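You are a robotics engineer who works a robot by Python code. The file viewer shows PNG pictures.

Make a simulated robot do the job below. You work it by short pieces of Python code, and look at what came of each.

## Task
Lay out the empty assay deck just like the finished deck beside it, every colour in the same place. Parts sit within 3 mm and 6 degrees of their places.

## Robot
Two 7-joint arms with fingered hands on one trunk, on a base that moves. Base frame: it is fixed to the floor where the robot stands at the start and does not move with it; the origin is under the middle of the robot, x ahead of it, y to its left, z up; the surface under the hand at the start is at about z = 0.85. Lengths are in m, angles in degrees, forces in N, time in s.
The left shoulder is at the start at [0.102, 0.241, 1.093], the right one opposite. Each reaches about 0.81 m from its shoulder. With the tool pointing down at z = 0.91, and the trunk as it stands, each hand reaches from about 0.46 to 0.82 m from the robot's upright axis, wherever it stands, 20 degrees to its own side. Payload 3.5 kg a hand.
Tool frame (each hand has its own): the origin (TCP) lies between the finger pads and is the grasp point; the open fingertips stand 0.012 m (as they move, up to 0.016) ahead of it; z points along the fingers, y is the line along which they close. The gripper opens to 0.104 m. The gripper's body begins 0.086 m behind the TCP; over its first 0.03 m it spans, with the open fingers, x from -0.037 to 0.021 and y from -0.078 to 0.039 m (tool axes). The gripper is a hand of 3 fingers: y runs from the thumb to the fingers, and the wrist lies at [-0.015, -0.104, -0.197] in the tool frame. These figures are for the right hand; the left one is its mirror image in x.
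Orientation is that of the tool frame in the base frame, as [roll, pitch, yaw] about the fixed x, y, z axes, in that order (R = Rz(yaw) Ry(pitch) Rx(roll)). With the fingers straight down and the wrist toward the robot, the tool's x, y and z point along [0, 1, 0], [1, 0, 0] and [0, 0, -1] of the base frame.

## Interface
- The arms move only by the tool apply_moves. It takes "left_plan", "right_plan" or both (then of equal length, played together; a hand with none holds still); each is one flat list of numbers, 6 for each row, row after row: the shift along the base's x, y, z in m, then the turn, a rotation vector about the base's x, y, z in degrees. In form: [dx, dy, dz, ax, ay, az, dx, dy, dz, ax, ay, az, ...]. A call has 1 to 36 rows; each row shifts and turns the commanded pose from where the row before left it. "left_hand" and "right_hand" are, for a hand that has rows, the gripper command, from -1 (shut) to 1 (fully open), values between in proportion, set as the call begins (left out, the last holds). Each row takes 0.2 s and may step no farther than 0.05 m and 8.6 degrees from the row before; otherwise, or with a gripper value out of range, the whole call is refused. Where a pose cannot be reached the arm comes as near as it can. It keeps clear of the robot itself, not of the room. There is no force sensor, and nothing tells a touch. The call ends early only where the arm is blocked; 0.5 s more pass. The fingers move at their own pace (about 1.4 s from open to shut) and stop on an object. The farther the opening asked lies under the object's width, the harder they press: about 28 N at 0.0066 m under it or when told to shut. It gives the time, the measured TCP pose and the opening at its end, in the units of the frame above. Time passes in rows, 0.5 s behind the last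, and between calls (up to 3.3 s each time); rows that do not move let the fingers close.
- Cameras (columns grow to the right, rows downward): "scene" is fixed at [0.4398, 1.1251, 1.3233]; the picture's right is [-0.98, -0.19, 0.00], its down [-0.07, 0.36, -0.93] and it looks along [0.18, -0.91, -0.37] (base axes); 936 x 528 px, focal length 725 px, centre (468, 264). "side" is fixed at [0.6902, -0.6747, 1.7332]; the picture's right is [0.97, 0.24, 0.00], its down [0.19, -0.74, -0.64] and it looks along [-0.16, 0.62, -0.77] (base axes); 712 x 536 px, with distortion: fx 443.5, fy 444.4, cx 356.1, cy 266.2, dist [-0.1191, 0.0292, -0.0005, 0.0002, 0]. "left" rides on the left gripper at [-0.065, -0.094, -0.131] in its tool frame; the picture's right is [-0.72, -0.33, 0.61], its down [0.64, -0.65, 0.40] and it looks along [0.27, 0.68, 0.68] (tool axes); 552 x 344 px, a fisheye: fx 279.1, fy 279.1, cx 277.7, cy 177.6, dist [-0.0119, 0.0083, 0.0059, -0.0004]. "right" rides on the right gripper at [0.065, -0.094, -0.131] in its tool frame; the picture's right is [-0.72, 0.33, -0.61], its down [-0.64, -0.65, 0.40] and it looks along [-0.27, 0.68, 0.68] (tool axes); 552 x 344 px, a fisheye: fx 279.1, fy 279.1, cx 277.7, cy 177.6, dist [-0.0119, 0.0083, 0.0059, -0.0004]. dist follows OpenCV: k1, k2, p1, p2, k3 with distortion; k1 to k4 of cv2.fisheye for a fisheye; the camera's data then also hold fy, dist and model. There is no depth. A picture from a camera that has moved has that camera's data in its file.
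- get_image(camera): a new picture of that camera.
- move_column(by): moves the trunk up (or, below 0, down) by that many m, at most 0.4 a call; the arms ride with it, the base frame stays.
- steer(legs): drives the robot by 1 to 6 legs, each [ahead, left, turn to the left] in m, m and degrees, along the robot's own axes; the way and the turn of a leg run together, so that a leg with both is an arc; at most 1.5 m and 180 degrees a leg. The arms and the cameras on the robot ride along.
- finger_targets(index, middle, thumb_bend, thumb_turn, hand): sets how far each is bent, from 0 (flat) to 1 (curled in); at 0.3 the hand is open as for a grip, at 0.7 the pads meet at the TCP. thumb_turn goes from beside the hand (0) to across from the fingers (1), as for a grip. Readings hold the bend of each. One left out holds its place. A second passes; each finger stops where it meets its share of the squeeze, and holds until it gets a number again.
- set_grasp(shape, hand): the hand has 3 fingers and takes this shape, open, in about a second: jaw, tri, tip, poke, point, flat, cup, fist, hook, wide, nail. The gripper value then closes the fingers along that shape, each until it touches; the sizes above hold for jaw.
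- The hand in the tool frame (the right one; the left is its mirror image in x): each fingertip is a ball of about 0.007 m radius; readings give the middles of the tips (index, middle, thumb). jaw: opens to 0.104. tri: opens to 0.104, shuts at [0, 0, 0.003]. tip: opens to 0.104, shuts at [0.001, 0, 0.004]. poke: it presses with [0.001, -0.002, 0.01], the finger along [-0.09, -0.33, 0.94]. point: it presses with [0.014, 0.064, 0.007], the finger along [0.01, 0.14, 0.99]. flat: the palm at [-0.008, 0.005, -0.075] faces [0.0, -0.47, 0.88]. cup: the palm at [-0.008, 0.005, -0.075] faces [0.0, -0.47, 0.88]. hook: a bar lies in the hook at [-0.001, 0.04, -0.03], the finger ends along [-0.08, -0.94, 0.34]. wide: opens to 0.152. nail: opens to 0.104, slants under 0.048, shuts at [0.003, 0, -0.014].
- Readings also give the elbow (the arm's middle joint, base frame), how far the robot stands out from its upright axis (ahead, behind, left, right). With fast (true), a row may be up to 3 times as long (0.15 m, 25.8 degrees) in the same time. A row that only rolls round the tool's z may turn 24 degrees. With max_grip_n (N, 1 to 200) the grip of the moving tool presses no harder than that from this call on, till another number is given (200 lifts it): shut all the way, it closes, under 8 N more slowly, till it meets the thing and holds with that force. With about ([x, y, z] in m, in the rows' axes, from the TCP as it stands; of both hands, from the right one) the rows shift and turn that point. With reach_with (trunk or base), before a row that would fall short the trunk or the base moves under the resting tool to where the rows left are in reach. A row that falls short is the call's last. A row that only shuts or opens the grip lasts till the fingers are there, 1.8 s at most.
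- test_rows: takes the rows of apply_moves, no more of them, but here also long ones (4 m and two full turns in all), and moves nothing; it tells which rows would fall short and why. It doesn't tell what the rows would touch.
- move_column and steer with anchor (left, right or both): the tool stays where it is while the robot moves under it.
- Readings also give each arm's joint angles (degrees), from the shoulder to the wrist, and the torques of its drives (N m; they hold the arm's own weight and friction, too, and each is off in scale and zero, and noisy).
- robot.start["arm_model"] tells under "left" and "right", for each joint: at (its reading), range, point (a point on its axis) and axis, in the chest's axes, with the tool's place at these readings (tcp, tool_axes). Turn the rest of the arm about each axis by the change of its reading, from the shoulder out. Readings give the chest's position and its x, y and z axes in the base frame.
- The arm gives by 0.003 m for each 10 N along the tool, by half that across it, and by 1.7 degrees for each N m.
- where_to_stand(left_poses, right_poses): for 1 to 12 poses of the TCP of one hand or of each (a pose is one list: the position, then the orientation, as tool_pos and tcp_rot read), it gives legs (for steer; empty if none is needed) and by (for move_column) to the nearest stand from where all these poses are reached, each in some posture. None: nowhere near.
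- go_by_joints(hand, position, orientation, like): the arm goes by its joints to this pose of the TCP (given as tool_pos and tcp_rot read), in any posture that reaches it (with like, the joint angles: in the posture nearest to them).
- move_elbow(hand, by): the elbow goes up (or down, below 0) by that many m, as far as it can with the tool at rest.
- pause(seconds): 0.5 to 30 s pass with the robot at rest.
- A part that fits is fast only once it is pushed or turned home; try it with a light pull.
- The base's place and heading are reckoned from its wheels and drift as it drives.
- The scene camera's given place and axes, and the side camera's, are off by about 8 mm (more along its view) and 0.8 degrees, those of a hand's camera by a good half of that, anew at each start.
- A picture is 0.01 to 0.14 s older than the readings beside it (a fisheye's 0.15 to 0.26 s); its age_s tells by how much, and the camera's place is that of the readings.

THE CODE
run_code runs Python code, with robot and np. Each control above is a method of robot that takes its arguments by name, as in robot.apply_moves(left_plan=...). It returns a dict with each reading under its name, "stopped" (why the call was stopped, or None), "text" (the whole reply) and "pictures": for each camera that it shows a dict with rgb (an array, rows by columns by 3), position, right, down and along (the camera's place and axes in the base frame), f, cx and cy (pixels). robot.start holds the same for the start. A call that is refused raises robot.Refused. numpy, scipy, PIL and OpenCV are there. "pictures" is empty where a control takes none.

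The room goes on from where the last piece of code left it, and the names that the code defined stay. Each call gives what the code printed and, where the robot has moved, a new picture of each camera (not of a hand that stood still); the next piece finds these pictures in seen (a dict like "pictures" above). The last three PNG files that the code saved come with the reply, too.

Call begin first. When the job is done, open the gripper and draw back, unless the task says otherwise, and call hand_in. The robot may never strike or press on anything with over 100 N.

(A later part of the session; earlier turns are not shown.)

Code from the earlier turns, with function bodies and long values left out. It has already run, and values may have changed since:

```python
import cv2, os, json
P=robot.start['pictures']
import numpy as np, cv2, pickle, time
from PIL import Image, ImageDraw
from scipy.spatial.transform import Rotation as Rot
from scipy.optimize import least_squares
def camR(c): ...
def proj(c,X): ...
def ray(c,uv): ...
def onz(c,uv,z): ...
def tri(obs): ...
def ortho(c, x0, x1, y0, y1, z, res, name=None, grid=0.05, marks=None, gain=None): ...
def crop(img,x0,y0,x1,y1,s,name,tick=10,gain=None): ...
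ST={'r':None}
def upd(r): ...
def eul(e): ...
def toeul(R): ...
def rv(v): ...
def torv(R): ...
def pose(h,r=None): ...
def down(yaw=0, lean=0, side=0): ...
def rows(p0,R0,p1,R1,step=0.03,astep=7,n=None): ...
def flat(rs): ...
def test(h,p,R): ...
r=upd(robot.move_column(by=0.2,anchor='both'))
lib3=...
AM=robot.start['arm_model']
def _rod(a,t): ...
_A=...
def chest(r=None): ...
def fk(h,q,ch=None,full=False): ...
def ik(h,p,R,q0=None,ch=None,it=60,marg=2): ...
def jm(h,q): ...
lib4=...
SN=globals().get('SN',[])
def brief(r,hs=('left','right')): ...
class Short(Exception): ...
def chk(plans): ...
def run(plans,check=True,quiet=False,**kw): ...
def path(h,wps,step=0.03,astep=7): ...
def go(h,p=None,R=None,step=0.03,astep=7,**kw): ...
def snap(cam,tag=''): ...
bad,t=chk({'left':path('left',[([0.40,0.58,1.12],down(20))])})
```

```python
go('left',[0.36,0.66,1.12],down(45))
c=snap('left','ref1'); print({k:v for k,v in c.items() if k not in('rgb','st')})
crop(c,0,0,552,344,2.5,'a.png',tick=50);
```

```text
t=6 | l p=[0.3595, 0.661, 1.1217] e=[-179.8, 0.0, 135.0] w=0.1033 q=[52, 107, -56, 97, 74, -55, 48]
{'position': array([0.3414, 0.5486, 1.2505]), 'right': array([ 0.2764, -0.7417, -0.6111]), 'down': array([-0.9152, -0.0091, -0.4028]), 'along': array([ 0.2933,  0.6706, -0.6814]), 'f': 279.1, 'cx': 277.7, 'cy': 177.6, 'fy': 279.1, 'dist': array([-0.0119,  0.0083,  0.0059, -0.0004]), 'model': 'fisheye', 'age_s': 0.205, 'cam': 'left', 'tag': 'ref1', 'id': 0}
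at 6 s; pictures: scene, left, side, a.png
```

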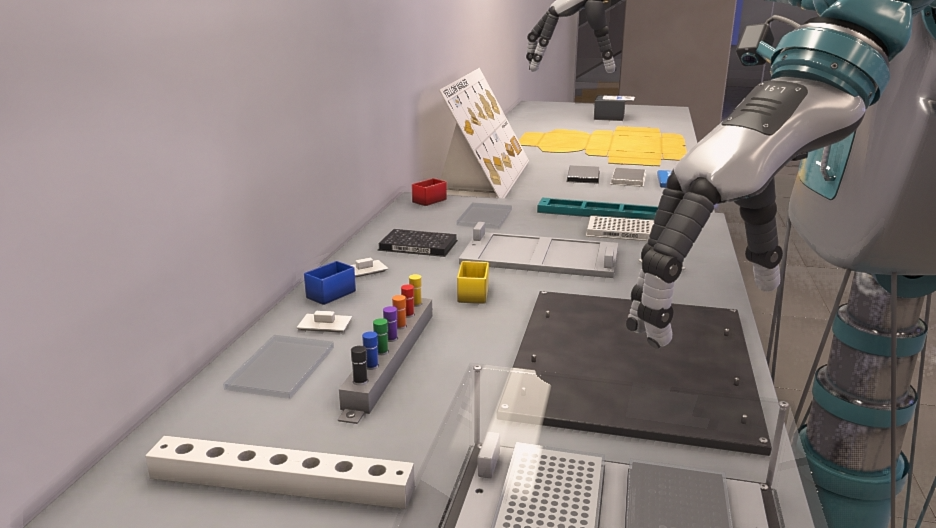

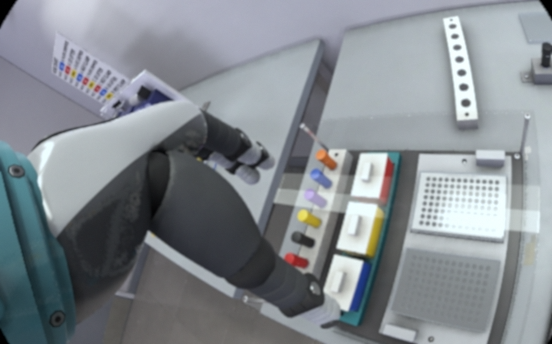

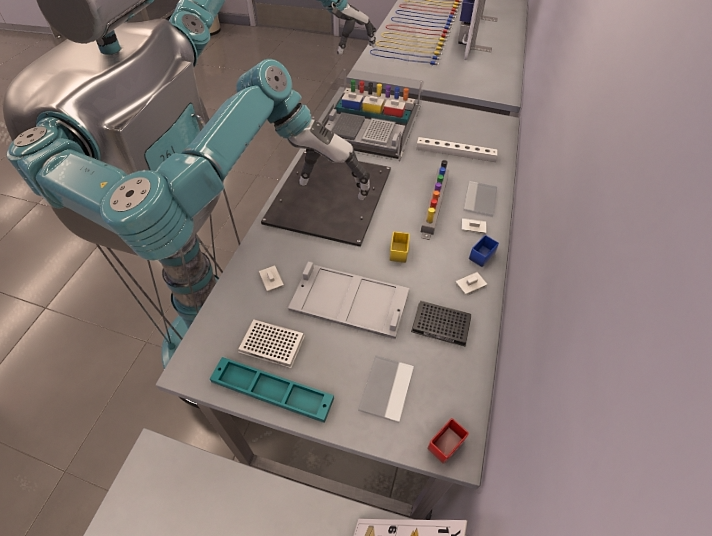

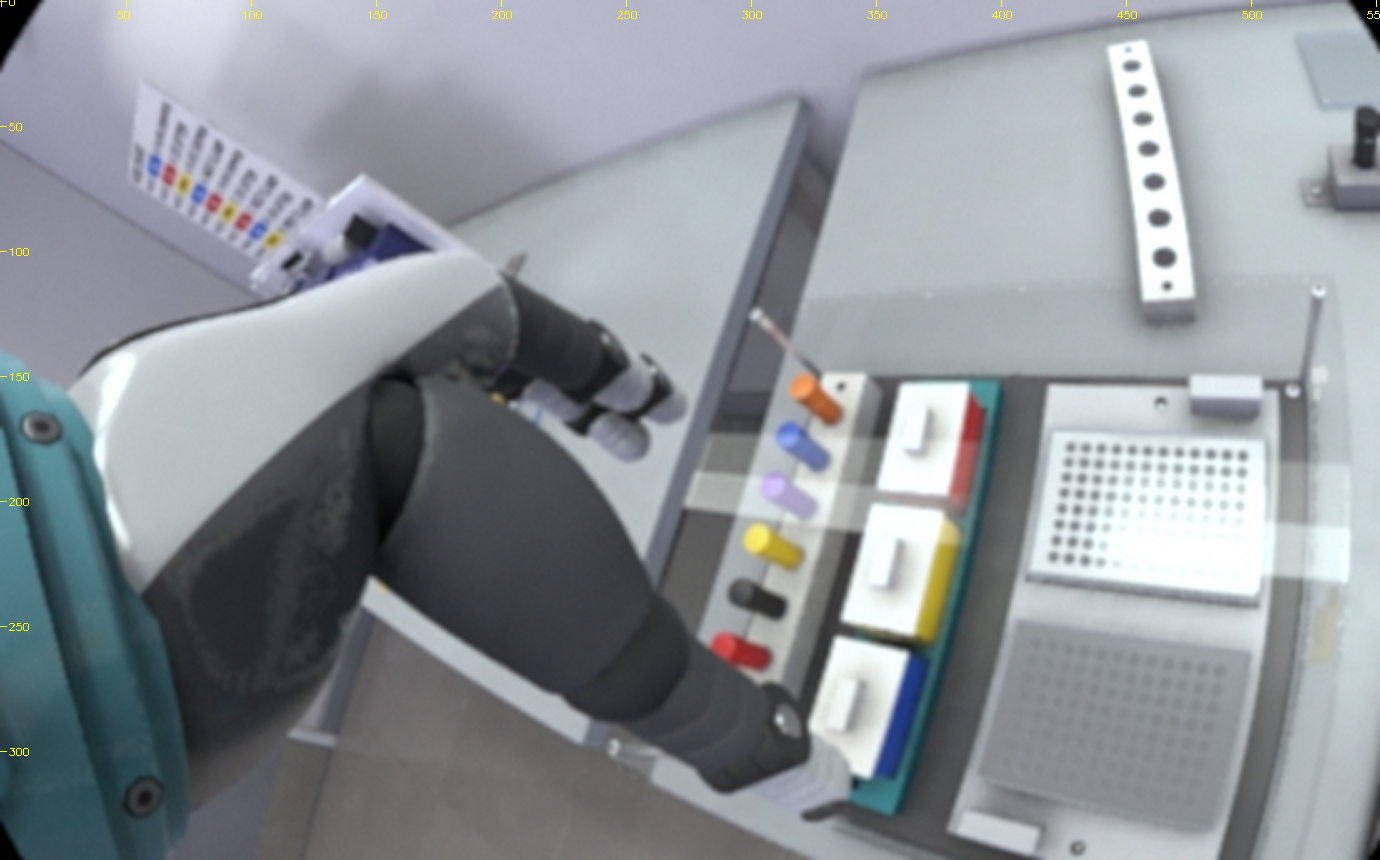

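```python
def sheet(cs,name,s=1.0,cols=3):
    ims=[cv2.resize(c['rgb'],None,fx=s,fy=s,interpolation=cv2.INTER_CUBIC) for c in cs]
    for im,c in zip(ims,cs): cv2.putText(im,str(c.get('id')),(5,20),0,.7,(255,255,0),2)
    while len(ims)%cols: ims.append(np.zeros_like(ims[0]))
    Image.fromarray(np.vstack([np.hstack(ims[i:i+cols]) for i in range(0,len(ims),cols)])).save(name)
n0=len(SN)
for p,R in [([0.30,0.76,1.08],down(45)),([0.30,0.72,1.08],down(10)),([0.36,0.52,1.08],down(70,10)),([0.42,0.50,1.10],down(30,-15)),([0.42,0.45,1.08],down(0,0,20)),([0.40,0.45,1.10],down(-30,0,-15))]:
    try:
        go('left',p,R); snap('left','cal')
    except Short as e: print(p,e)
sheet(SN[n0:],'a.png')
```

```text
t=8 | l p=[0.2996, 0.76, 1.079] e=[179.8, 0.2, 135.0] w=0.1033 q=[54, 108, -71, 78, 92, -38, 22]
t=9 | l p=[0.3013, 0.7187, 1.0814] e=[179.8, 0.2, 99.8] w=0.1033 q=[70, 108, -81, 74, 121, -47, -35]
t=11 | l p=[0.3619, 0.5213, 1.0783] e=[170.4, 0.1, 160.2] w=0.1033 q=[57, 92, -63, 129, 40, -97, 108]
t=13 | l p=[0.4193, 0.4986, 1.1005] e=[-165.3, -0.3, 119.7] w=0.1033 q=[63, 85, -54, 103, 72, -81, 47]
t=15 | l p=[0.4191, 0.4485, 1.0798] e=[180.0, -20.0, 90.3] w=0.1033 q=[57, 89, -58, 126, 47, -69, 40]
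t=16 | l p=[0.4009, 0.451, 1.1] e=[180.0, 14.8, 59.7] w=0.1033 q=[59, 92, -58, 94, 123, -62, -32]
at 16 s; pictures: scene, left, side, a.png
```

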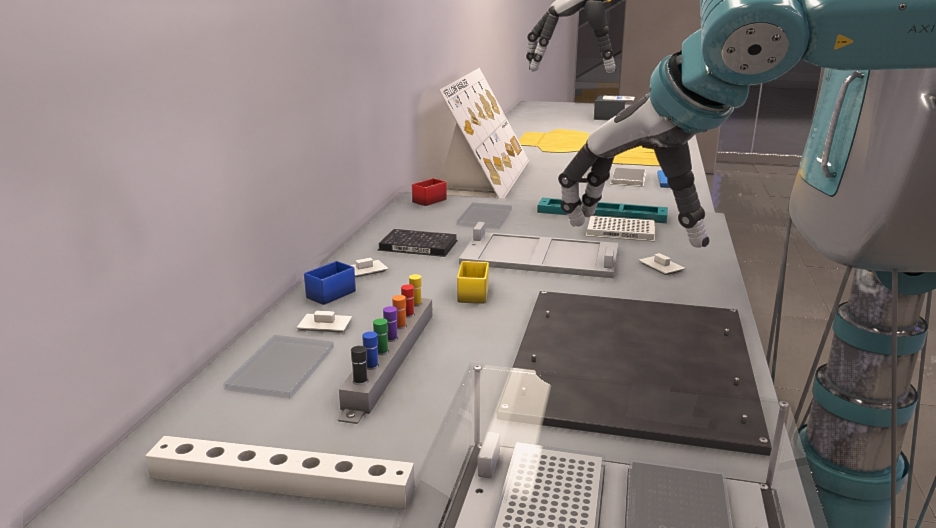

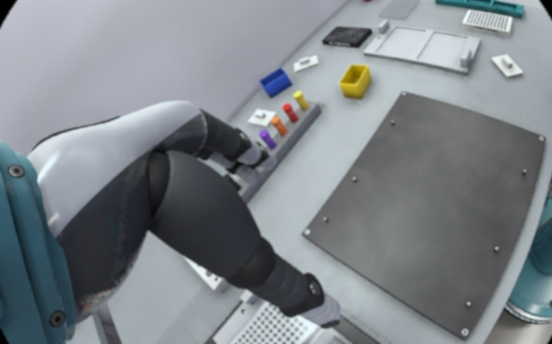

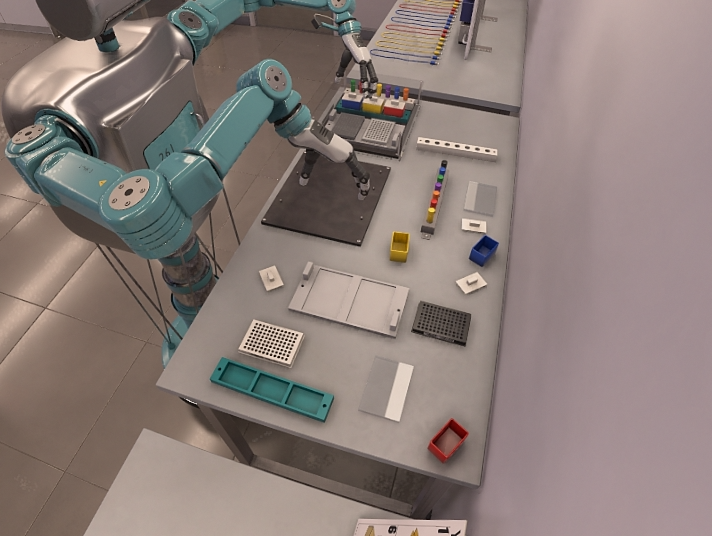

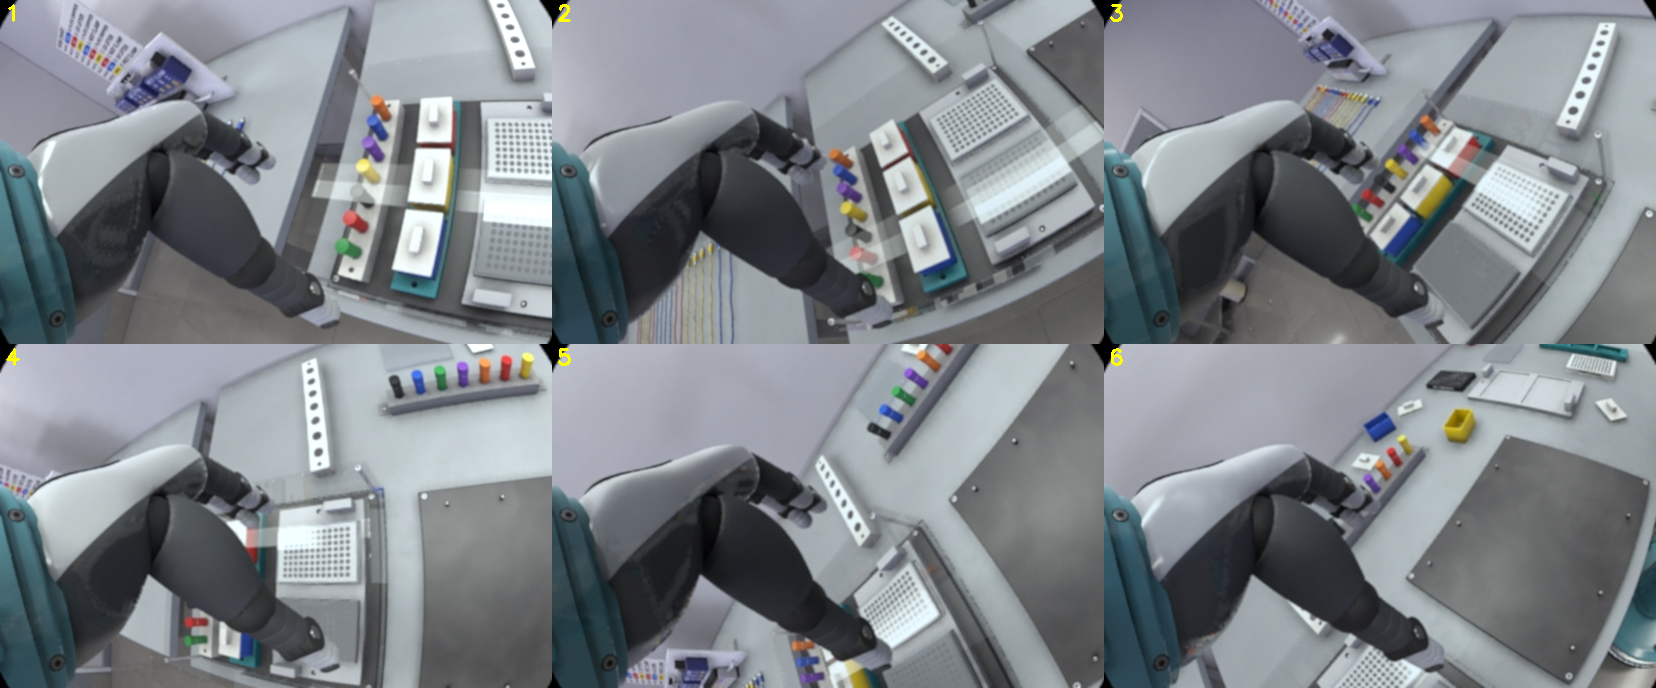

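```python
n0=len(SN)
for p,R in [([0.40,0.42,0.98],down(-20,0,0)),([0.40,0.32,0.98],down(-60,0,0)),([0.36,0.26,1.0],down(-80,0,-10)),([0.42,0.30,1.02],down(-30,-25,0)),([0.45,0.33,0.98],down(15,-20,0)),([0.45,0.36,0.96],down(40,0,-20)),([0.50,0.42,1.0],down(10,25,0)),([0.55,0.42,1.02],down(0,0,30)),([0.58,0.50,1.02],down(15,0,-25)),([0.62,0.35,1.02],down(-10,0,0))]:
    try:
        go('left',p,R); snap('left','cal')
    except Short as e: print(p,e)
sheet(SN[n0:],'a.png')
```

```text
t=18 | l p=[0.4, 0.4198, 0.9803] e=[180.0, 0.3, 70.1] w=0.1033 q=[46, 92, -68, 113, 78, -29, 5]
t=19 | l p=[0.3984, 0.3208, 0.9812] e=[-180.0, 0.0, 30.1] w=0.1033 q=[54, 79, -69, 110, 102, -45, -42]
t=21 | l p=[0.3614, 0.2608, 1.0001] e=[179.7, 10.0, 9.9] w=0.1033 q=[58, 70, -67, 108, 110, -64, -50]
t=23 | l p=[0.4203, 0.3005, 1.019] e=[-155.0, -0.1, 60.5] w=0.1033 q=[71, 62, -72, 108, 76, -80, 16]
t=25 | l p=[0.4485, 0.3285, 0.9801] e=[-159.6, 0.0, 104.5] w=0.1033 q=[64, 63, -71, 106, 61, -77, 57]
t=26 | l p=[0.4508, 0.3594, 0.959] e=[179.9, 20.3, 129.8] w=0.1033 q=[45, 76, -69, 121, 23, -58, 111]
t=28 | l p=[0.4983, 0.4212, 1.0004] e=[154.9, -0.6, 100.5] w=0.1033 q=[45, 80, -70, 115, -2, -43, 92]
t=30 | l p=[0.5512, 0.4189, 1.0217] e=[179.8, -29.6, 90.3] w=0.1033 q=[71, 59, -77, 98, 32, -73, 38]
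t=32 | l p=[0.5798, 0.4997, 1.0178] e=[179.6, 25.1, 104.7] w=0.1033 q=[62, 64, -61, 59, 101, -44, 5]
t=33 | l p=[0.6207, 0.3511, 1.0218] e=[-179.7, -0.1, 80.5] w=0.1033 q=[75, 50, -73, 72, 70, -52, 13]
at 33 s; pictures: scene, left, side, a.png
```

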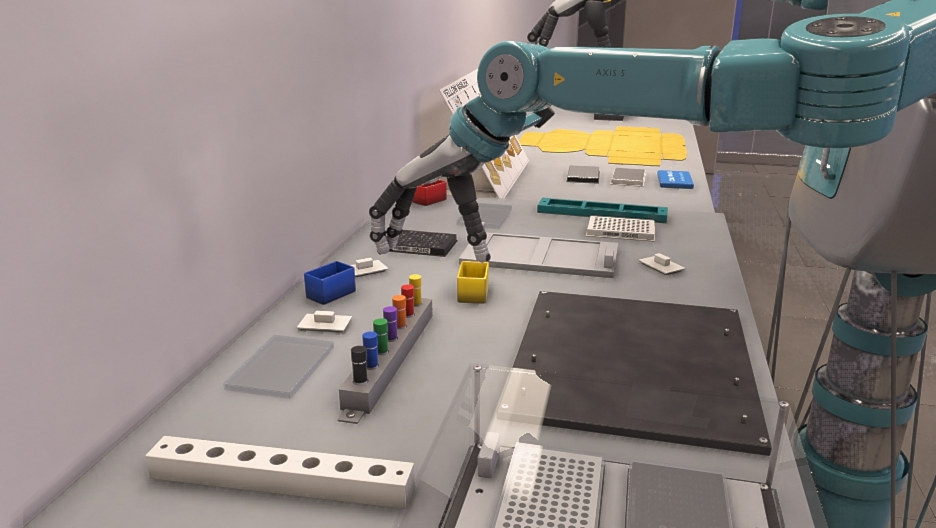

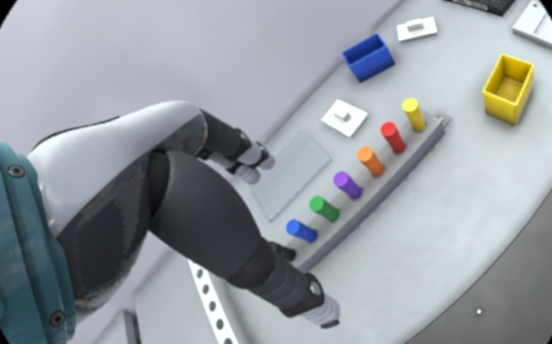

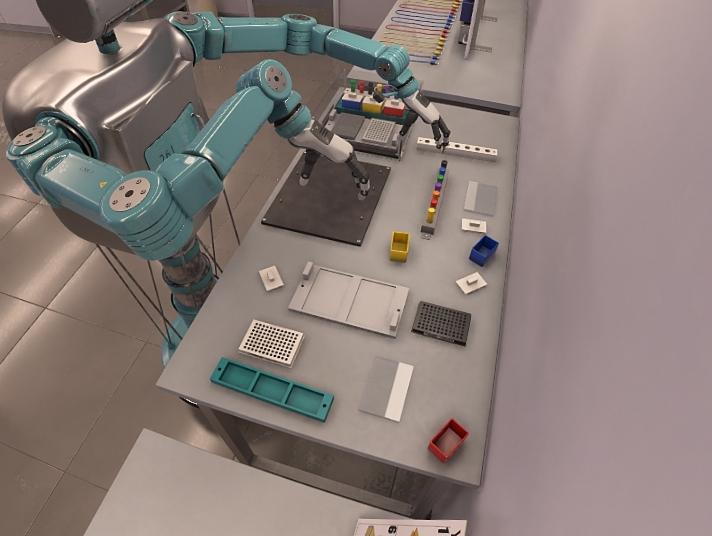

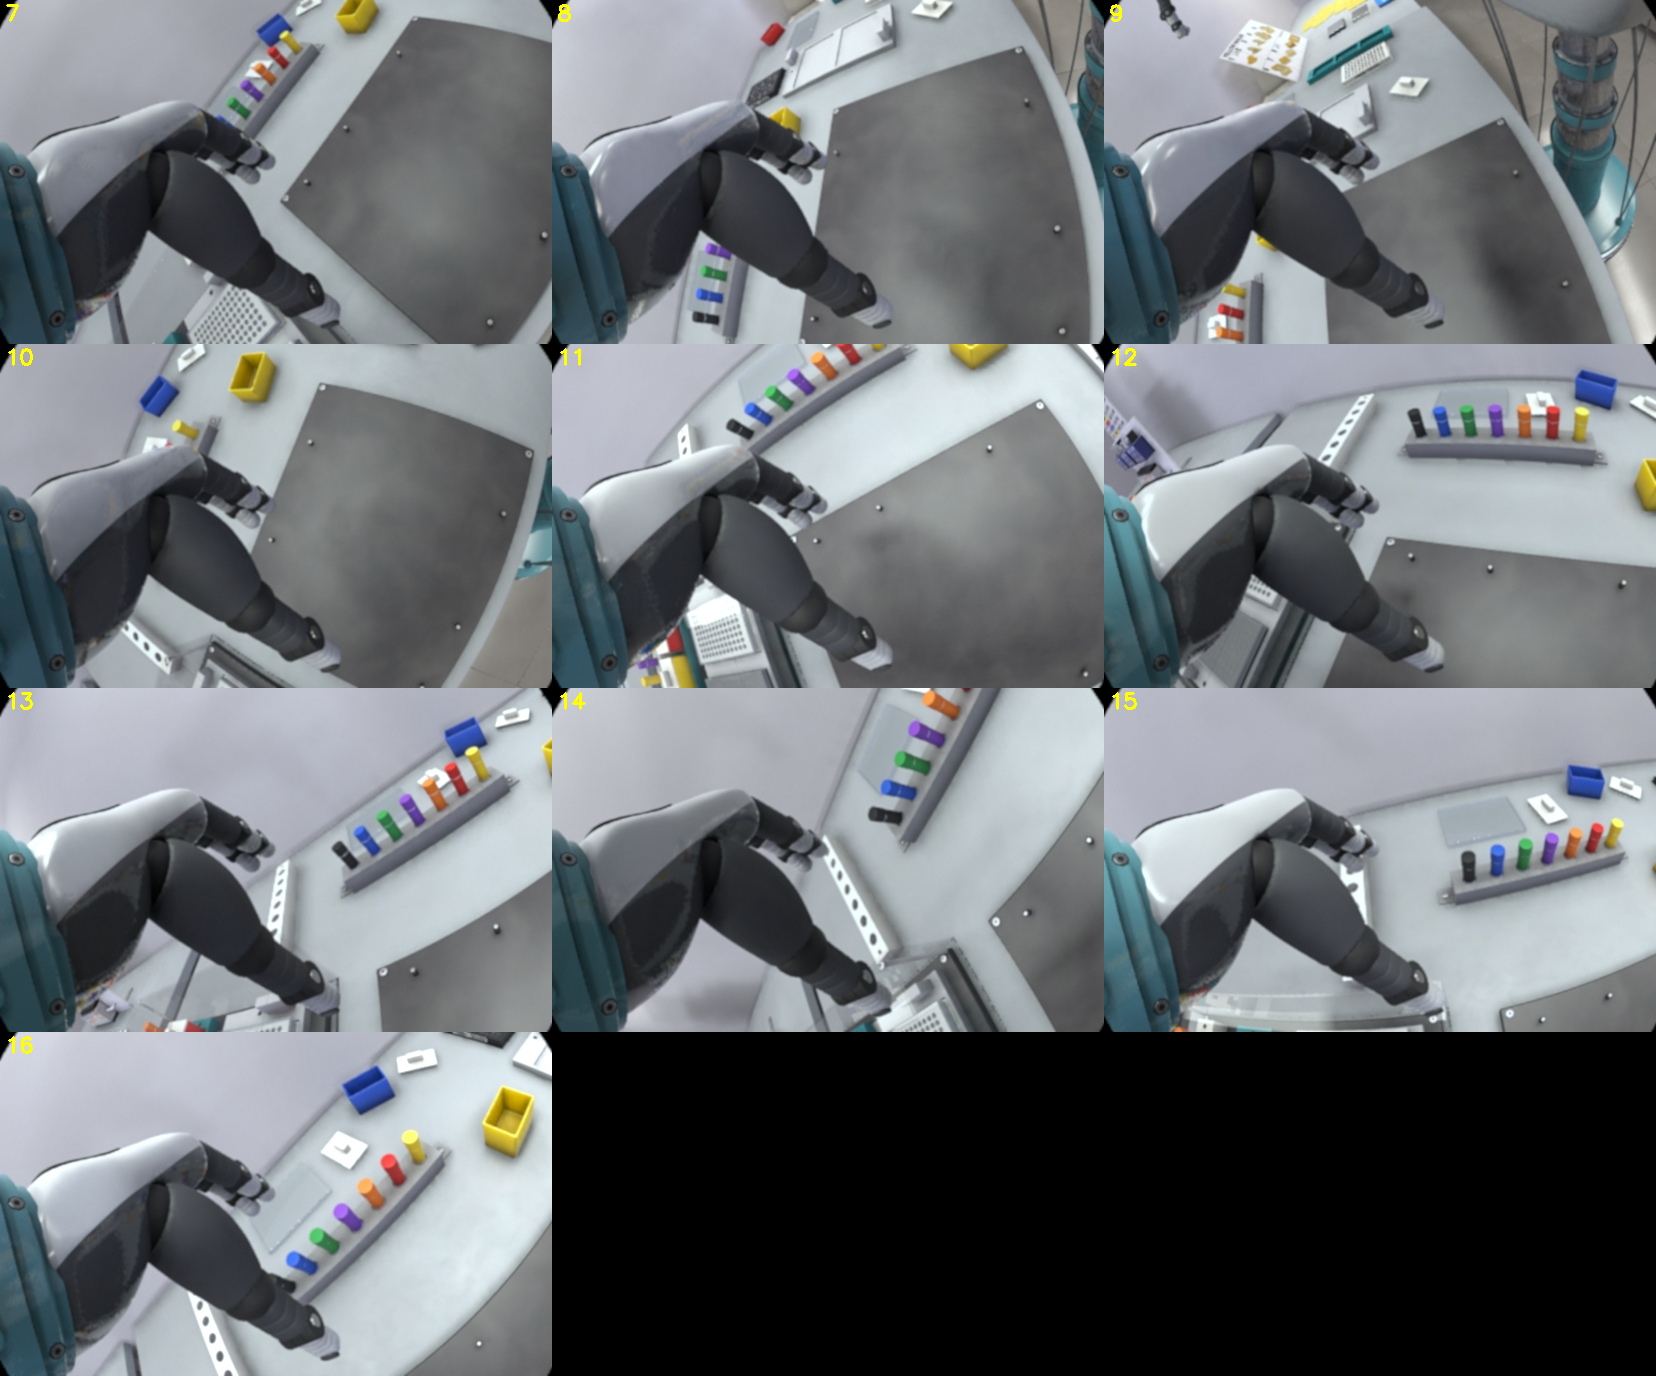

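```python
run({'left':path('left',[([0.55,0.42,1.12],None),([0.36,0.60,1.14],down(10))])})
n0=len(SN)
for p,R in [([0.45,-0.05,1.08],down(20)),([0.40,0.12,1.04],down(55)),([0.36,0.20,1.0],down(80,0,10)),([0.42,0.10,1.0],down(30,-20,0)),([0.50,0.02,1.02],down(20,0,25)),([0.45,-0.18,1.0],down(10,0,0)),([0.42,-0.30,1.0],down(30,0,0)),([0.50,-0.25,1.02],down(0,0,-25)),([0.42,-0.25,1.0],down(-35,-20,0)),([0.45,-0.12,1.0],down(-40,0,20)),([0.58,-0.25,1.02],down(0,25,0)),([0.62,-0.35,1.04],down(-10,0,0)),([0.62,-0.12,1.04],down(0,-10,0))]:
    try:
        go('right',p,R); snap('right','cal')
    except Short as e: print(p,e)
sheet(SN[n0:],'a.png')
```

```text
t=37 | l p=[0.3603, 0.601, 1.1384] e=[-179.8, 0.0, 99.6] w=0.1033 q=[75, 108, -69, 100, 94, -55, 3]
t=38 | r p=[0.4494, -0.0498, 1.0807] e=[179.6, -0.1, 110.0] w=0.1038 q=[89, 32, -88, 120, -129, 78, -109]
t=40 | r p=[0.4, 0.1198, 1.0378] e=[-179.6, 0.2, 145.0] w=0.1038 q=[86, 8, -92, 101, -124, 61, -134]
t=42 | r p=[0.36, 0.1986, 1.0019] e=[179.9, -9.5, 168.7] w=0.1037 q=[82, -5, -97, 79, -95, 45, -173]
t=44 | r p=[0.4205, 0.1018, 0.9989] e=[-159.9, -0.9, 120.5] w=0.1037 q=[84, -2, -93, 79, -112, 74, -126]
t=46 | r p=[0.4999, 0.0199, 1.0205] e=[179.8, -25.1, 110.7] w=0.1037 q=[75, 28, -85, 97, -125, 47, -116]
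t=48 | r p=[0.4506, -0.1795, 1.0] e=[180.0, -0.2, 99.5] w=0.1037 q=[76, 54, -91, 124, -142, 68, -109]
t=49 | r p=[0.4213, -0.3013, 1.0005] e=[-179.8, 0.3, 120.0] w=0.1037 q=[78, 79, -94, 121, -116, 40, -159]
t=51 | r p=[0.4986, -0.2484, 1.0191] e=[179.8, 25.1, 89.8] w=0.1037 q=[82, 44, -94, 113, -146, 91, -115]
t=53 | r p=[0.4208, -0.2509, 1.0002] e=[-159.7, -0.3, 55.1] w=0.1037 q=[73, 56, -80, 117, -120, 90, -84]
t=54 | r p=[0.4496, -0.119, 1.0005] e=[179.6, -19.9, 50.1] w=0.1037 q=[71, 35, -90, 124, -154, 100, -48]
[0.58, -0.25, 1.02] [('right hand would fall short', 'row 6, 7 (row 6: joint 3, 5 at its end (1 is at the shoulder); short by 0.018 m and 5.0 degrees; another posture of the arm reaches the last pose; with reach_with the robot looks for a place from which the rows are in reach)')]
t=57 | r p=[0.6198, -0.3503, 1.0389] e=[-179.8, -0.2, 80.2] w=0.1037 q=[86, 50, -89, 78, -120, 57, -133]
t=59 | r p=[0.6198, -0.1207, 1.0406] e=[-169.9, 0.4, 90.0] w=0.1037 q=[88, 20, -90, 65, -115, 68, -130]
at 59 s; pictures: scene, right, left, side, a.png
```

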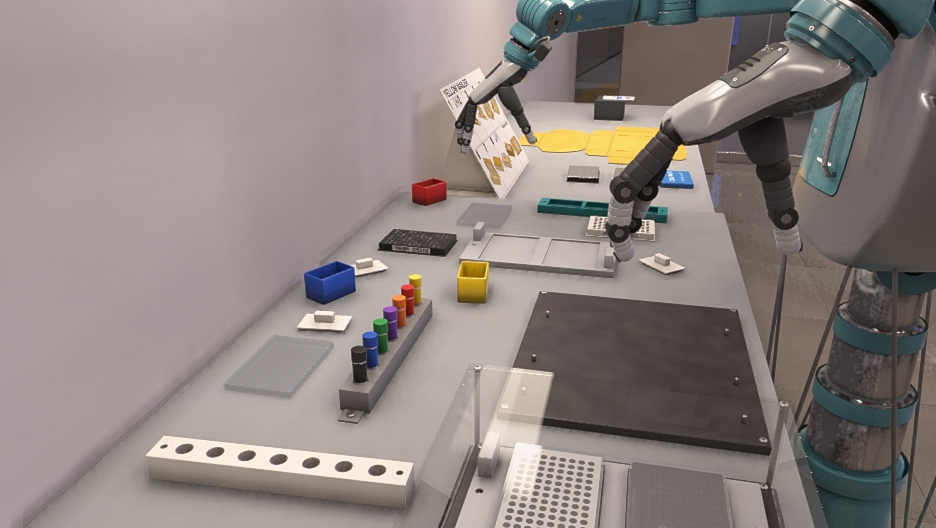

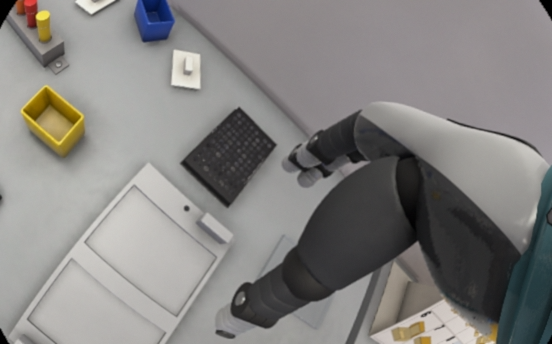

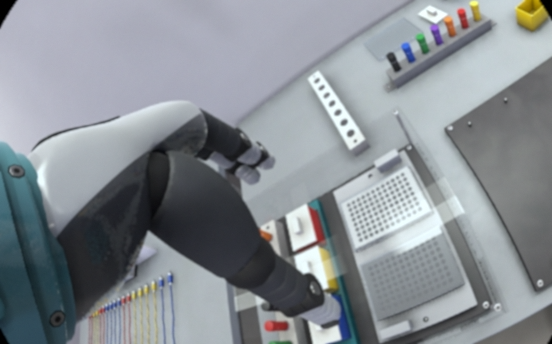

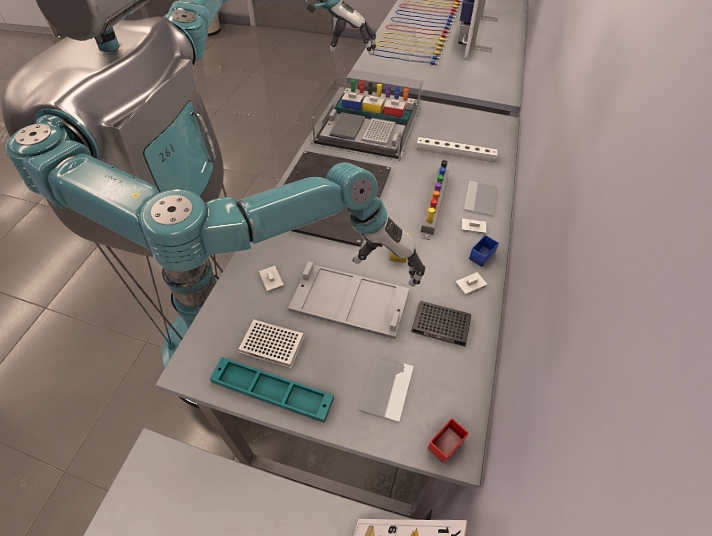

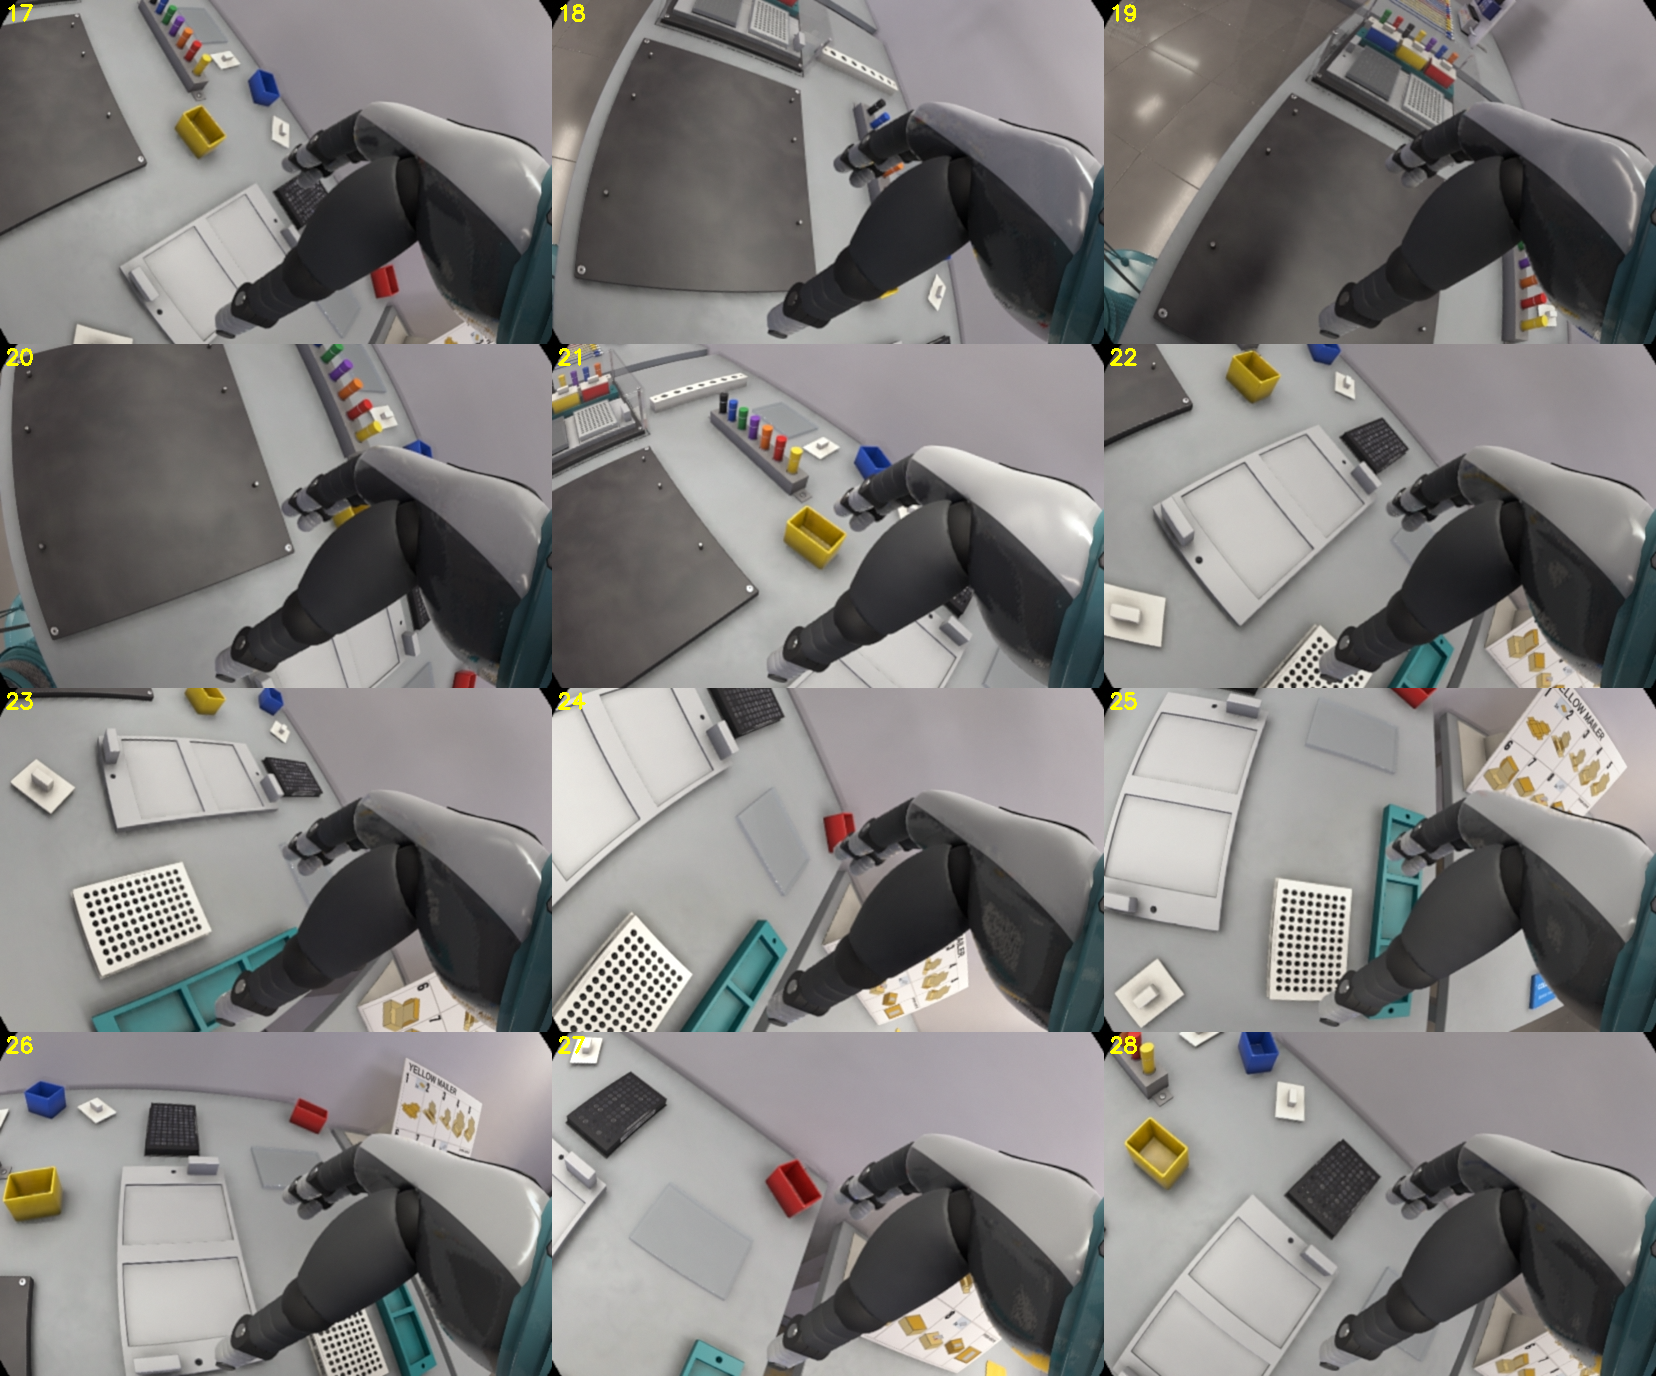

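```python
SN0=len(SN)
for k in ('scene','side'):
    c=dict(P[k]); c['cam']=k; c['id']=len(SN); c['tag']='start'; SN.append(c)
man={'S1':[(17,(140,159)),(20,(288,204)),(21,(198,245)),(10,(322,43)),(11,(488,61))],
'S2':[(7,(285,199)),(12,(286,197)),(13,(383,283)),(14,(444,233))],
'S3':[(6,(464,332)),(18,(95,41)),(19,(190,97))],
'S4':[(18,(29,269)),(19,(58,313)),(20,(54,287)),(9,(396,122)),(8,(466,50))],
'Cn':[(22,(95,216)),(23,(113,88)),(25,(49,221)),(26,(199,330)),(17,(159,312))],
'Cf':[(22,(239,118)),(25,(110,18)),(26,(173,139)),(28,(187,208)),(17,(275,220))],
'Tf':[(24,(220,253)),(25,(303,128)),(27,(167,327))],
'R0':[(0,(466,114)),(3,(467,124)),(4,(320,122))],
'R8':[(0,(451,19.5)),(3,(503,27)),(4,(310,18))],
}
F={}
for k,v in man.items():
    X,res=tri([(SN[i],uv) for i,uv in v]); F[k]=X; print(k,X,[list(x) for x in res])
ortho(SN[0],0.2,0.9,0.45,0.9,0.885,0.0007,'a.png');
ortho(SN[25],0.25,0.75,-0.45,0.05,0.865,0.0006,'b.png');
```

```text
S1 [0.5132 0.0989 0.8672] [[np.float64(7.0), np.float64(-1.0)], [np.float64(0.8), np.float64(-4.2)], [np.float64(1.6), np.float64(-2.4)], [np.float64(1.0), np.float64(2.7)], [np.float64(9.5), np.float64(9.9)]]
S2 [0.5281 0.4145 0.8637] [[np.float64(-3.4), np.float64(-1.6)], [np.float64(-0.3), np.float64(3.5)], [np.float64(5.0), np.float64(1.6)], [np.float64(-4.2), np.float64(0.4)]]
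S3 [0.2463 0.4234 0.8699] [[np.float64(-0.5), np.float64(-0.2)], [np.float64(0.6), np.float64(0.7)], [np.float64(-0.9), np.float64(-1.1)]]
S4 [0.2327 0.1061 0.8677] [[np.float64(0.1), np.float64(0.4)], [np.float64(0.4), np.float64(-3.5)], [np.float64(0.3), np.float64(3.4)], [np.float64(-1.3), np.float64(2.2)], [np.float64(0.5), np.float64(-1.1)]]
Cn [ 0.412  -0.0766  0.8624] [[np.float64(-2.1), np.float64(-2.0)], [np.float64(0.8), np.float64(-1.6)], [np.float64(5.7), np.float64(3.3)], [np.float64(0.3), np.float64(2.1)], [np.float64(1.6), np.float64(-3.2)]]
Cf [ 0.6572 -0.0884  0.8635] [[np.float64(0.0), np.float64(-1.7)], [np.float64(-1.2), np.float64(2.8)], [np.float64(0.6), np.float64(3.1)], [np.float64(0.5), np.float64(-2.0)], [np.float64(3.0), np.float64(-0.1)]]
Tf [ 0.5504 -0.3576  0.8701] [[np.float64(-0.2), np.float64(0.6)], [np.float64(-0.1), np.float64(-0.5)], [np.float64(-0.1), np.float64(-0.1)]]
R0 [0.6246 0.5668 0.853 ] [[np.float64(3.3), np.float64(1.8)], [np.float64(4.3), np.float64(1.9)], [np.float64(-7.7), np.float64(-0.2)]]
R8 [0.8702 0.5641 0.8632] [[np.float64(5.5), np.float64(0.1)], [np.float64(7.5), np.float64(0.9)], [np.float64(-12.1), np.float64(3.7)]]
at 59 s; pictures: a.png, b.png
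```

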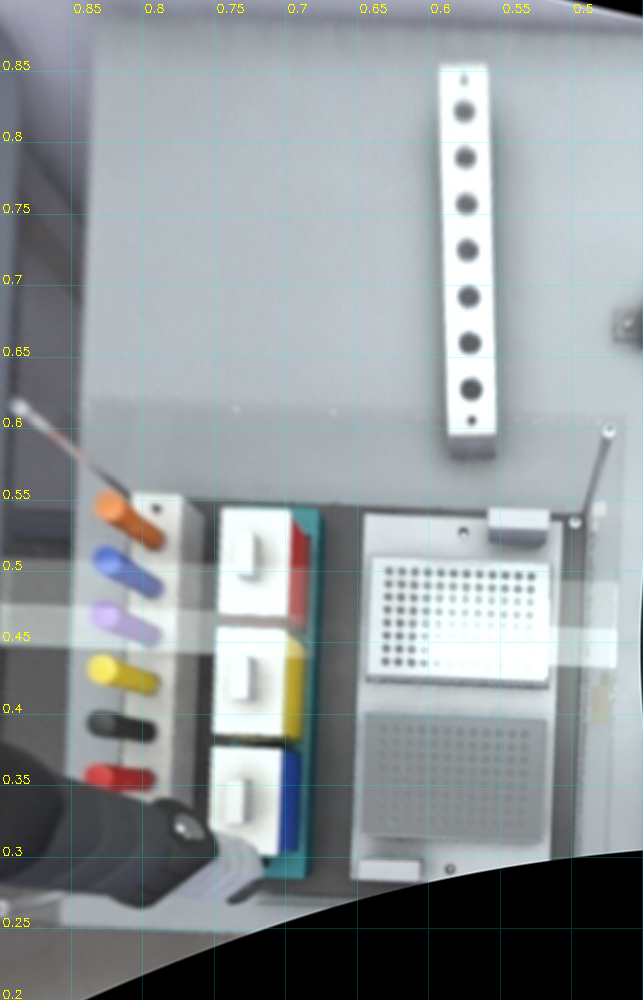

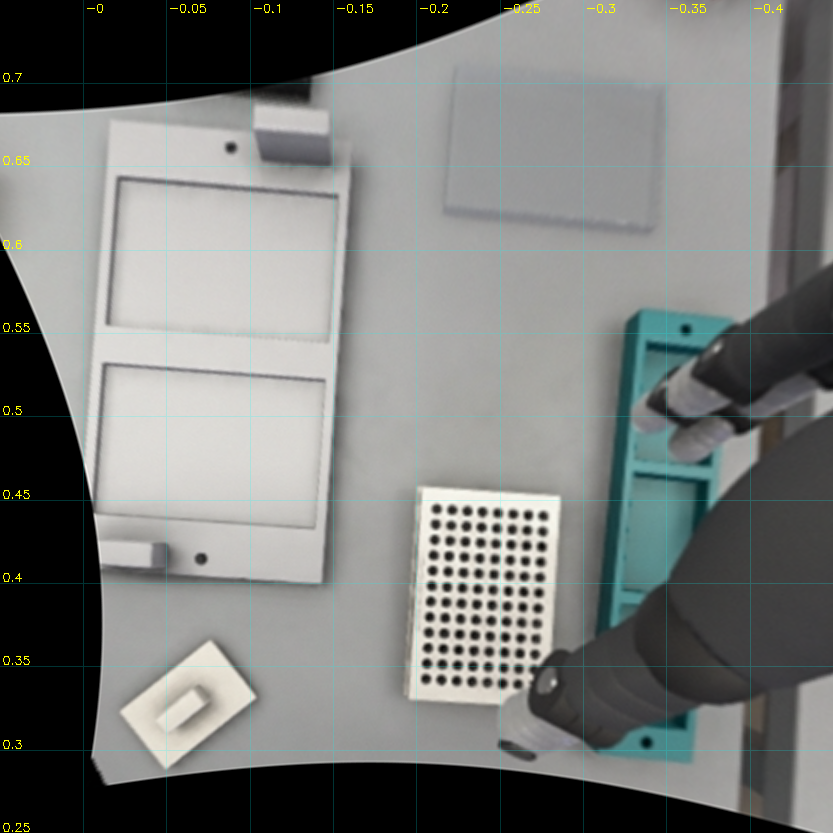

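```python
lib5=r'''
CAL=globals().get('CAL',{k:np.zeros(6) for k in ('left','right','scene','side')})
def fix(c,d=None,e=None):
    # calibrated camera; d: mount correction in camera axes (m, deg); e: correction of this view in base axes
    d=CAL[c['cam']] if d is None else d
    if 'raw' in c: c=c['raw']
    R=camR(c).T; o=np.asarray(c['position'])+R@d[:3]; R=R@rv(d[3:6])
    if e is not None: o=o+e[:3]; R=rv(e[3:])@R
    n=dict(c); n.update(position=o,right=R[:,0],down=R[:,1],along=R[:,2],raw=c)
    if len(d)>6: n['f']=c['f']*(1+d[6]); n['fy']=c.get('fy',c['f'])*(1+d[6])
    return n
HM={}
def handmask(cam):
    if cam not in HM:
        m=np.zeros((344,552),np.uint8)
        poly=np.array([[0,135],[35,140],[100,115],[180,94],[215,105],[280,150],[275,172],[258,190],[225,182],[275,240],[330,280],[346,315],[338,334],[285,322],[215,288],[150,245],[110,305],[80,344],[0,344]])
        if cam=='right': poly=poly*[-1,1]+[556,2]; poly[[0,-1],0]=552
        cv2.fillPoly(m,[poly.astype(np.int32)],1); HM[cam]=m
    return HM[cam]
def vis(c,X,marg=6):
    uv=proj(c,X); H,W=c['rgb'].shape[:2]
    if (np.asarray(X)-c['position'])@np.asarray(c['along'])<0.03: return False
    if not(marg<uv[0]<W-marg and marg<uv[1]<H-marg): return False
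    if c['cam'] in('left','right'):
        if np.hypot(uv[0]-277.7,uv[1]-177.6)>292: return False
        if handmask(c['cam'])[int(uv[1]),int(uv[0])]: return False
    return True
def patch(c,X,half,res,Rp=None):
    n=int(round(half/res)); g=np.arange(-n,n+1)*res
    Rp=np.eye(3) if Rp is None else Rp
    G=np.asarray(X)+g[:,None,None]*Rp[:,0]+g[None,:,None]*Rp[:,1]
    uv=proj(c,G).astype(np.float32)
    return cv2.remap(c['rgb'],uv[...,0],uv[...,1],cv2.INTER_CUBIC,borderMode=cv2.BORDER_REPLICATE)
def disc(c,X,rad,sign,search=0.004,ring=1.5,res=0.00025,Rp=None):
    # finds a dark (sign -1) or bright disc on the plane through X; returns the point and the score
    X=np.asarray(X,float); Rp=np.eye(3) if Rp is None else Rp
    nt=int(round(rad*ring/res)); ns=int(round(search/res))
    im=patch(c,X,(nt+ns)*res,res,Rp).astype(np.float32).mean(2)
    g=np.arange(-nt,nt+1)*res; rr=np.hypot(g[:,None],g[None,:])
    px=np.linalg.norm(X-c['position'])/c['f']
    T=(sign*(1/(1+np.exp(np.clip((rr-rad)/(0.6*px),-30,30))))).astype(np.float32); M=(rr<=rad*ring).astype(np.float32)
    T0=(T-(T*M).sum()/M.sum())*M
    num=cv2.matchTemplate(im,T0.astype(np.float32),cv2.TM_CCORR); s1=cv2.matchTemplate(im,M,cv2.TM_CCORR); s2=cv2.matchTemplate(im*im,M,cv2.TM_CCORR)
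    S=num/np.sqrt((T0**2).sum()*np.maximum(s2-s1*s1/M.sum(),9*M.sum()))
    i,j=np.unravel_index(S.argmax(),S.shape)
    if i in(0,2*ns) or j in(0,2*ns): return X,0
    di=.5*(S[i-1,j]-S[i+1,j])/(S[i-1,j]-2*S[i,j]+S[i+1,j]); dj=.5*(S[i,j-1]-S[i,j+1])/(S[i,j-1]-2*S[i,j]+S[i,j+1])
    return X+((i+di-ns)*Rp[:,0]+(j+dj-ns)*Rp[:,1])*res,float(S[i,j])
def BA(obs,F,cams,sp=0.0006,sr=0.15,spx=0.4,fixedF=(),focal=False):
    names=[k for k in sorted({o[1] for o in obs}) if k not in fixedF]; views=sorted({o[0] for o in obs if SN[o[0]]['cam'] in('left','right')})
    nd=7 if focal else 6
    byv={}
    for i,k,uv in obs: byv.setdefault(i,[]).append((k,uv))
    def un(x):
        D={k:x[nd*i:nd*i+nd] for i,k in enumerate(cams)}; o=nd*len(cams)
        FF=dict(F); FF.update({k:x[o+3*i:o+3*i+3] for i,k in enumerate(names)}); o+=3*len(names)
        E={v:x[o+6*i:o+6*i+6] for i,v in enumerate(views)}; return D,FF,E
    def res(x):
        D,FF,E=un(x); out=[]
        for i,l in byv.items():
            c=fix(SN[i],D.get(SN[i]['cam']),E.get(i))
            out.append(((proj(c,np.array([FF[k] for k,_ in l]))-np.array([u for _,u in l]))/spx).ravel())
        for v in views: out.append(E[v]/([sp]*3+[sr]*3))
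        for k in cams: out.append(D[k]/([0.01]*3+[1]*3+[0.01])[:nd])
        return np.concatenate(out)
    x0=np.concatenate([np.r_[CAL[k],0][:nd] for k in cams]+[F[k] for k in names]+[np.zeros(6)]*len(views))
    sc=np.concatenate([([1e-3]*3+[.2]*3+[.003])[:nd]]*len(cams)+[[1e-3]*3]*len(names)+[[1e-3]*3+[.2]*3]*len(views))
    s=least_squares(res,x0,x_scale=sc,loss='soft_l1',f_scale=2,max_nfev=25)
    D,FF,E=un(s.x); cov=np.linalg.pinv((s.jac*sc).T@(s.jac*sc)); sd=un(np.sqrt(np.diag(cov))*sc)
    err=[(i,k,np.linalg.norm(proj(fix(SN[i],D.get(SN[i]['cam']),E.get(i)),FF[k])-uv)) for i,k,uv in obs]
    return D,FF,E,err,sd
'''
open('lib5.py','w').write(lib5); exec(lib5)
obs=[(i,k,np.array(uv,float)) for k,v in man.items() for i,uv in v]
D,F,E,err,sd=BA(obs,F,['left','right'],spx=1.0)
print(D); print({k:v for k,v in F.items()}); print(np.round([e[2] for e in err],1))
CAL.update(D)
```

```text
{'left': array([-0.009 ,  0.0112, -0.0069,  0.1165,  0.1243,  0.892 ]), 'right': array([-0.0002, -0.0017,  0.0019,  0.4955,  0.7646, -0.6646])}
{'S1': array([0.5193, 0.0997, 0.8603]), 'S2': array([0.5194, 0.4264, 0.8637]), 'S3': array([0.2456, 0.4411, 0.8583]), 'S4': array([0.236 , 0.1086, 0.858 ]), 'Cn': array([ 0.4161, -0.0809,  0.8672]), 'Cf': array([ 0.6611, -0.0908,  0.8664]), 'Tf': array([ 0.5566, -0.3613,  0.8719]), 'R0': array([0.6193, 0.5708, 0.8412]), 'R8': array([0.8988, 0.5719, 0.8331])}
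[3.2 1.8 0.1 0.5 0.9 1.2 3.2 2.5 1.  1.1 0.8 1.5 0.9 0.9 0.6 0.7 1.  0.9 1.4 2.5 0.5 0.2 0.7 1.  1.1 0.4 1.9 1.2 0.7 0.3 0.8 0.3 1.1 0.7 4.4 7.2]
at 59 s; pictures: none, as the robot has not moved
```

```python
for k in CAL: CAL[k]=np.zeros(6)
ims=[ortho(SN[i],0.45,0.92,0.35,0.68,0.88,0.0008,'t.png') for i in (0,3,4,5)]
Image.fromarray(np.hstack(ims)).save('a.png')
ims=[ortho(SN[i],0.2,0.6,0.05,0.5,0.86,0.001,'t.png') for i in (6,7,8,10,11,12,18,20)]
Image.fromarray(np.vstack([np.hstack(ims[:4]),np.hstack(ims[4:])])).save('b.png'); os.remove('t.png')
for i in (0,3,4,5,6,7,11,12): 
    s=SN[i]['st']; p,R=pose('left',s); print(i,(SN[i]['position']-p)@R, (camR(SN[i])@R)[2], fk('left',s['left_joint angles'],chest(s))[0]-p, s['chest position'],s['robot x, y, heading'])
```

```text
0 [-0.0667 -0.0927 -0.1285] [0.2668 0.6839 0.679 ] [ 0.0003  0.0005 -0.0005] [0.0233, 0.0, 1.2954] [0.0009, 0.0024, -0.1]
3 [-0.0655 -0.0964 -0.1308] [0.2668 0.6849 0.678 ] [-0.0013 -0.0004  0.0013] [0.0234, 0.0006, 1.2996] [0.0009, 0.0024, -0.1]
4 [-0.0652 -0.0953 -0.1296] [0.2672 0.6843 0.6785] [ 0.      0.0002 -0.0002] [0.0238, 0.0007, 1.2996] [0.0009, 0.0024, -0.1]
5 [-0.0649 -0.0944 -0.1313] [0.2667 0.6846 0.6784] [-0.0002  0.0015  0.0009] [0.0233, 0.0006, 1.2996] [0.0009, 0.0024, -0.1]
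6 [-0.063  -0.0944 -0.1286] [0.2684 0.6836 0.6787] [-0.0003  0.0018 -0.0004] [0.0237, 0.0008, 1.2996] [0.0009, 0.0024, -0.1]
7 [-0.0647 -0.0945 -0.1303] [0.2671 0.682  0.6808] [-0.0013  0.0008 -0.    ] [0.0234, 0.0006, 1.2996] [0.0009, 0.0024, -0.1]
11 [-0.0647 -0.0938 -0.1281] [0.2678 0.6839 0.6787] [-0.0016  0.0009 -0.0004] [0.0219, 0.0002, 1.3] [0.0009, 0.0024, -0.1]
12 [-0.0655 -0.0942 -0.1304] [0.2693 0.6827 0.6793] [-0.0017  0.0009  0.0007] [0.0219, 0.0, 1.3] [0.0009, 0.0024, -0.1]
at 59 s; pictures: a.png, b.png
```

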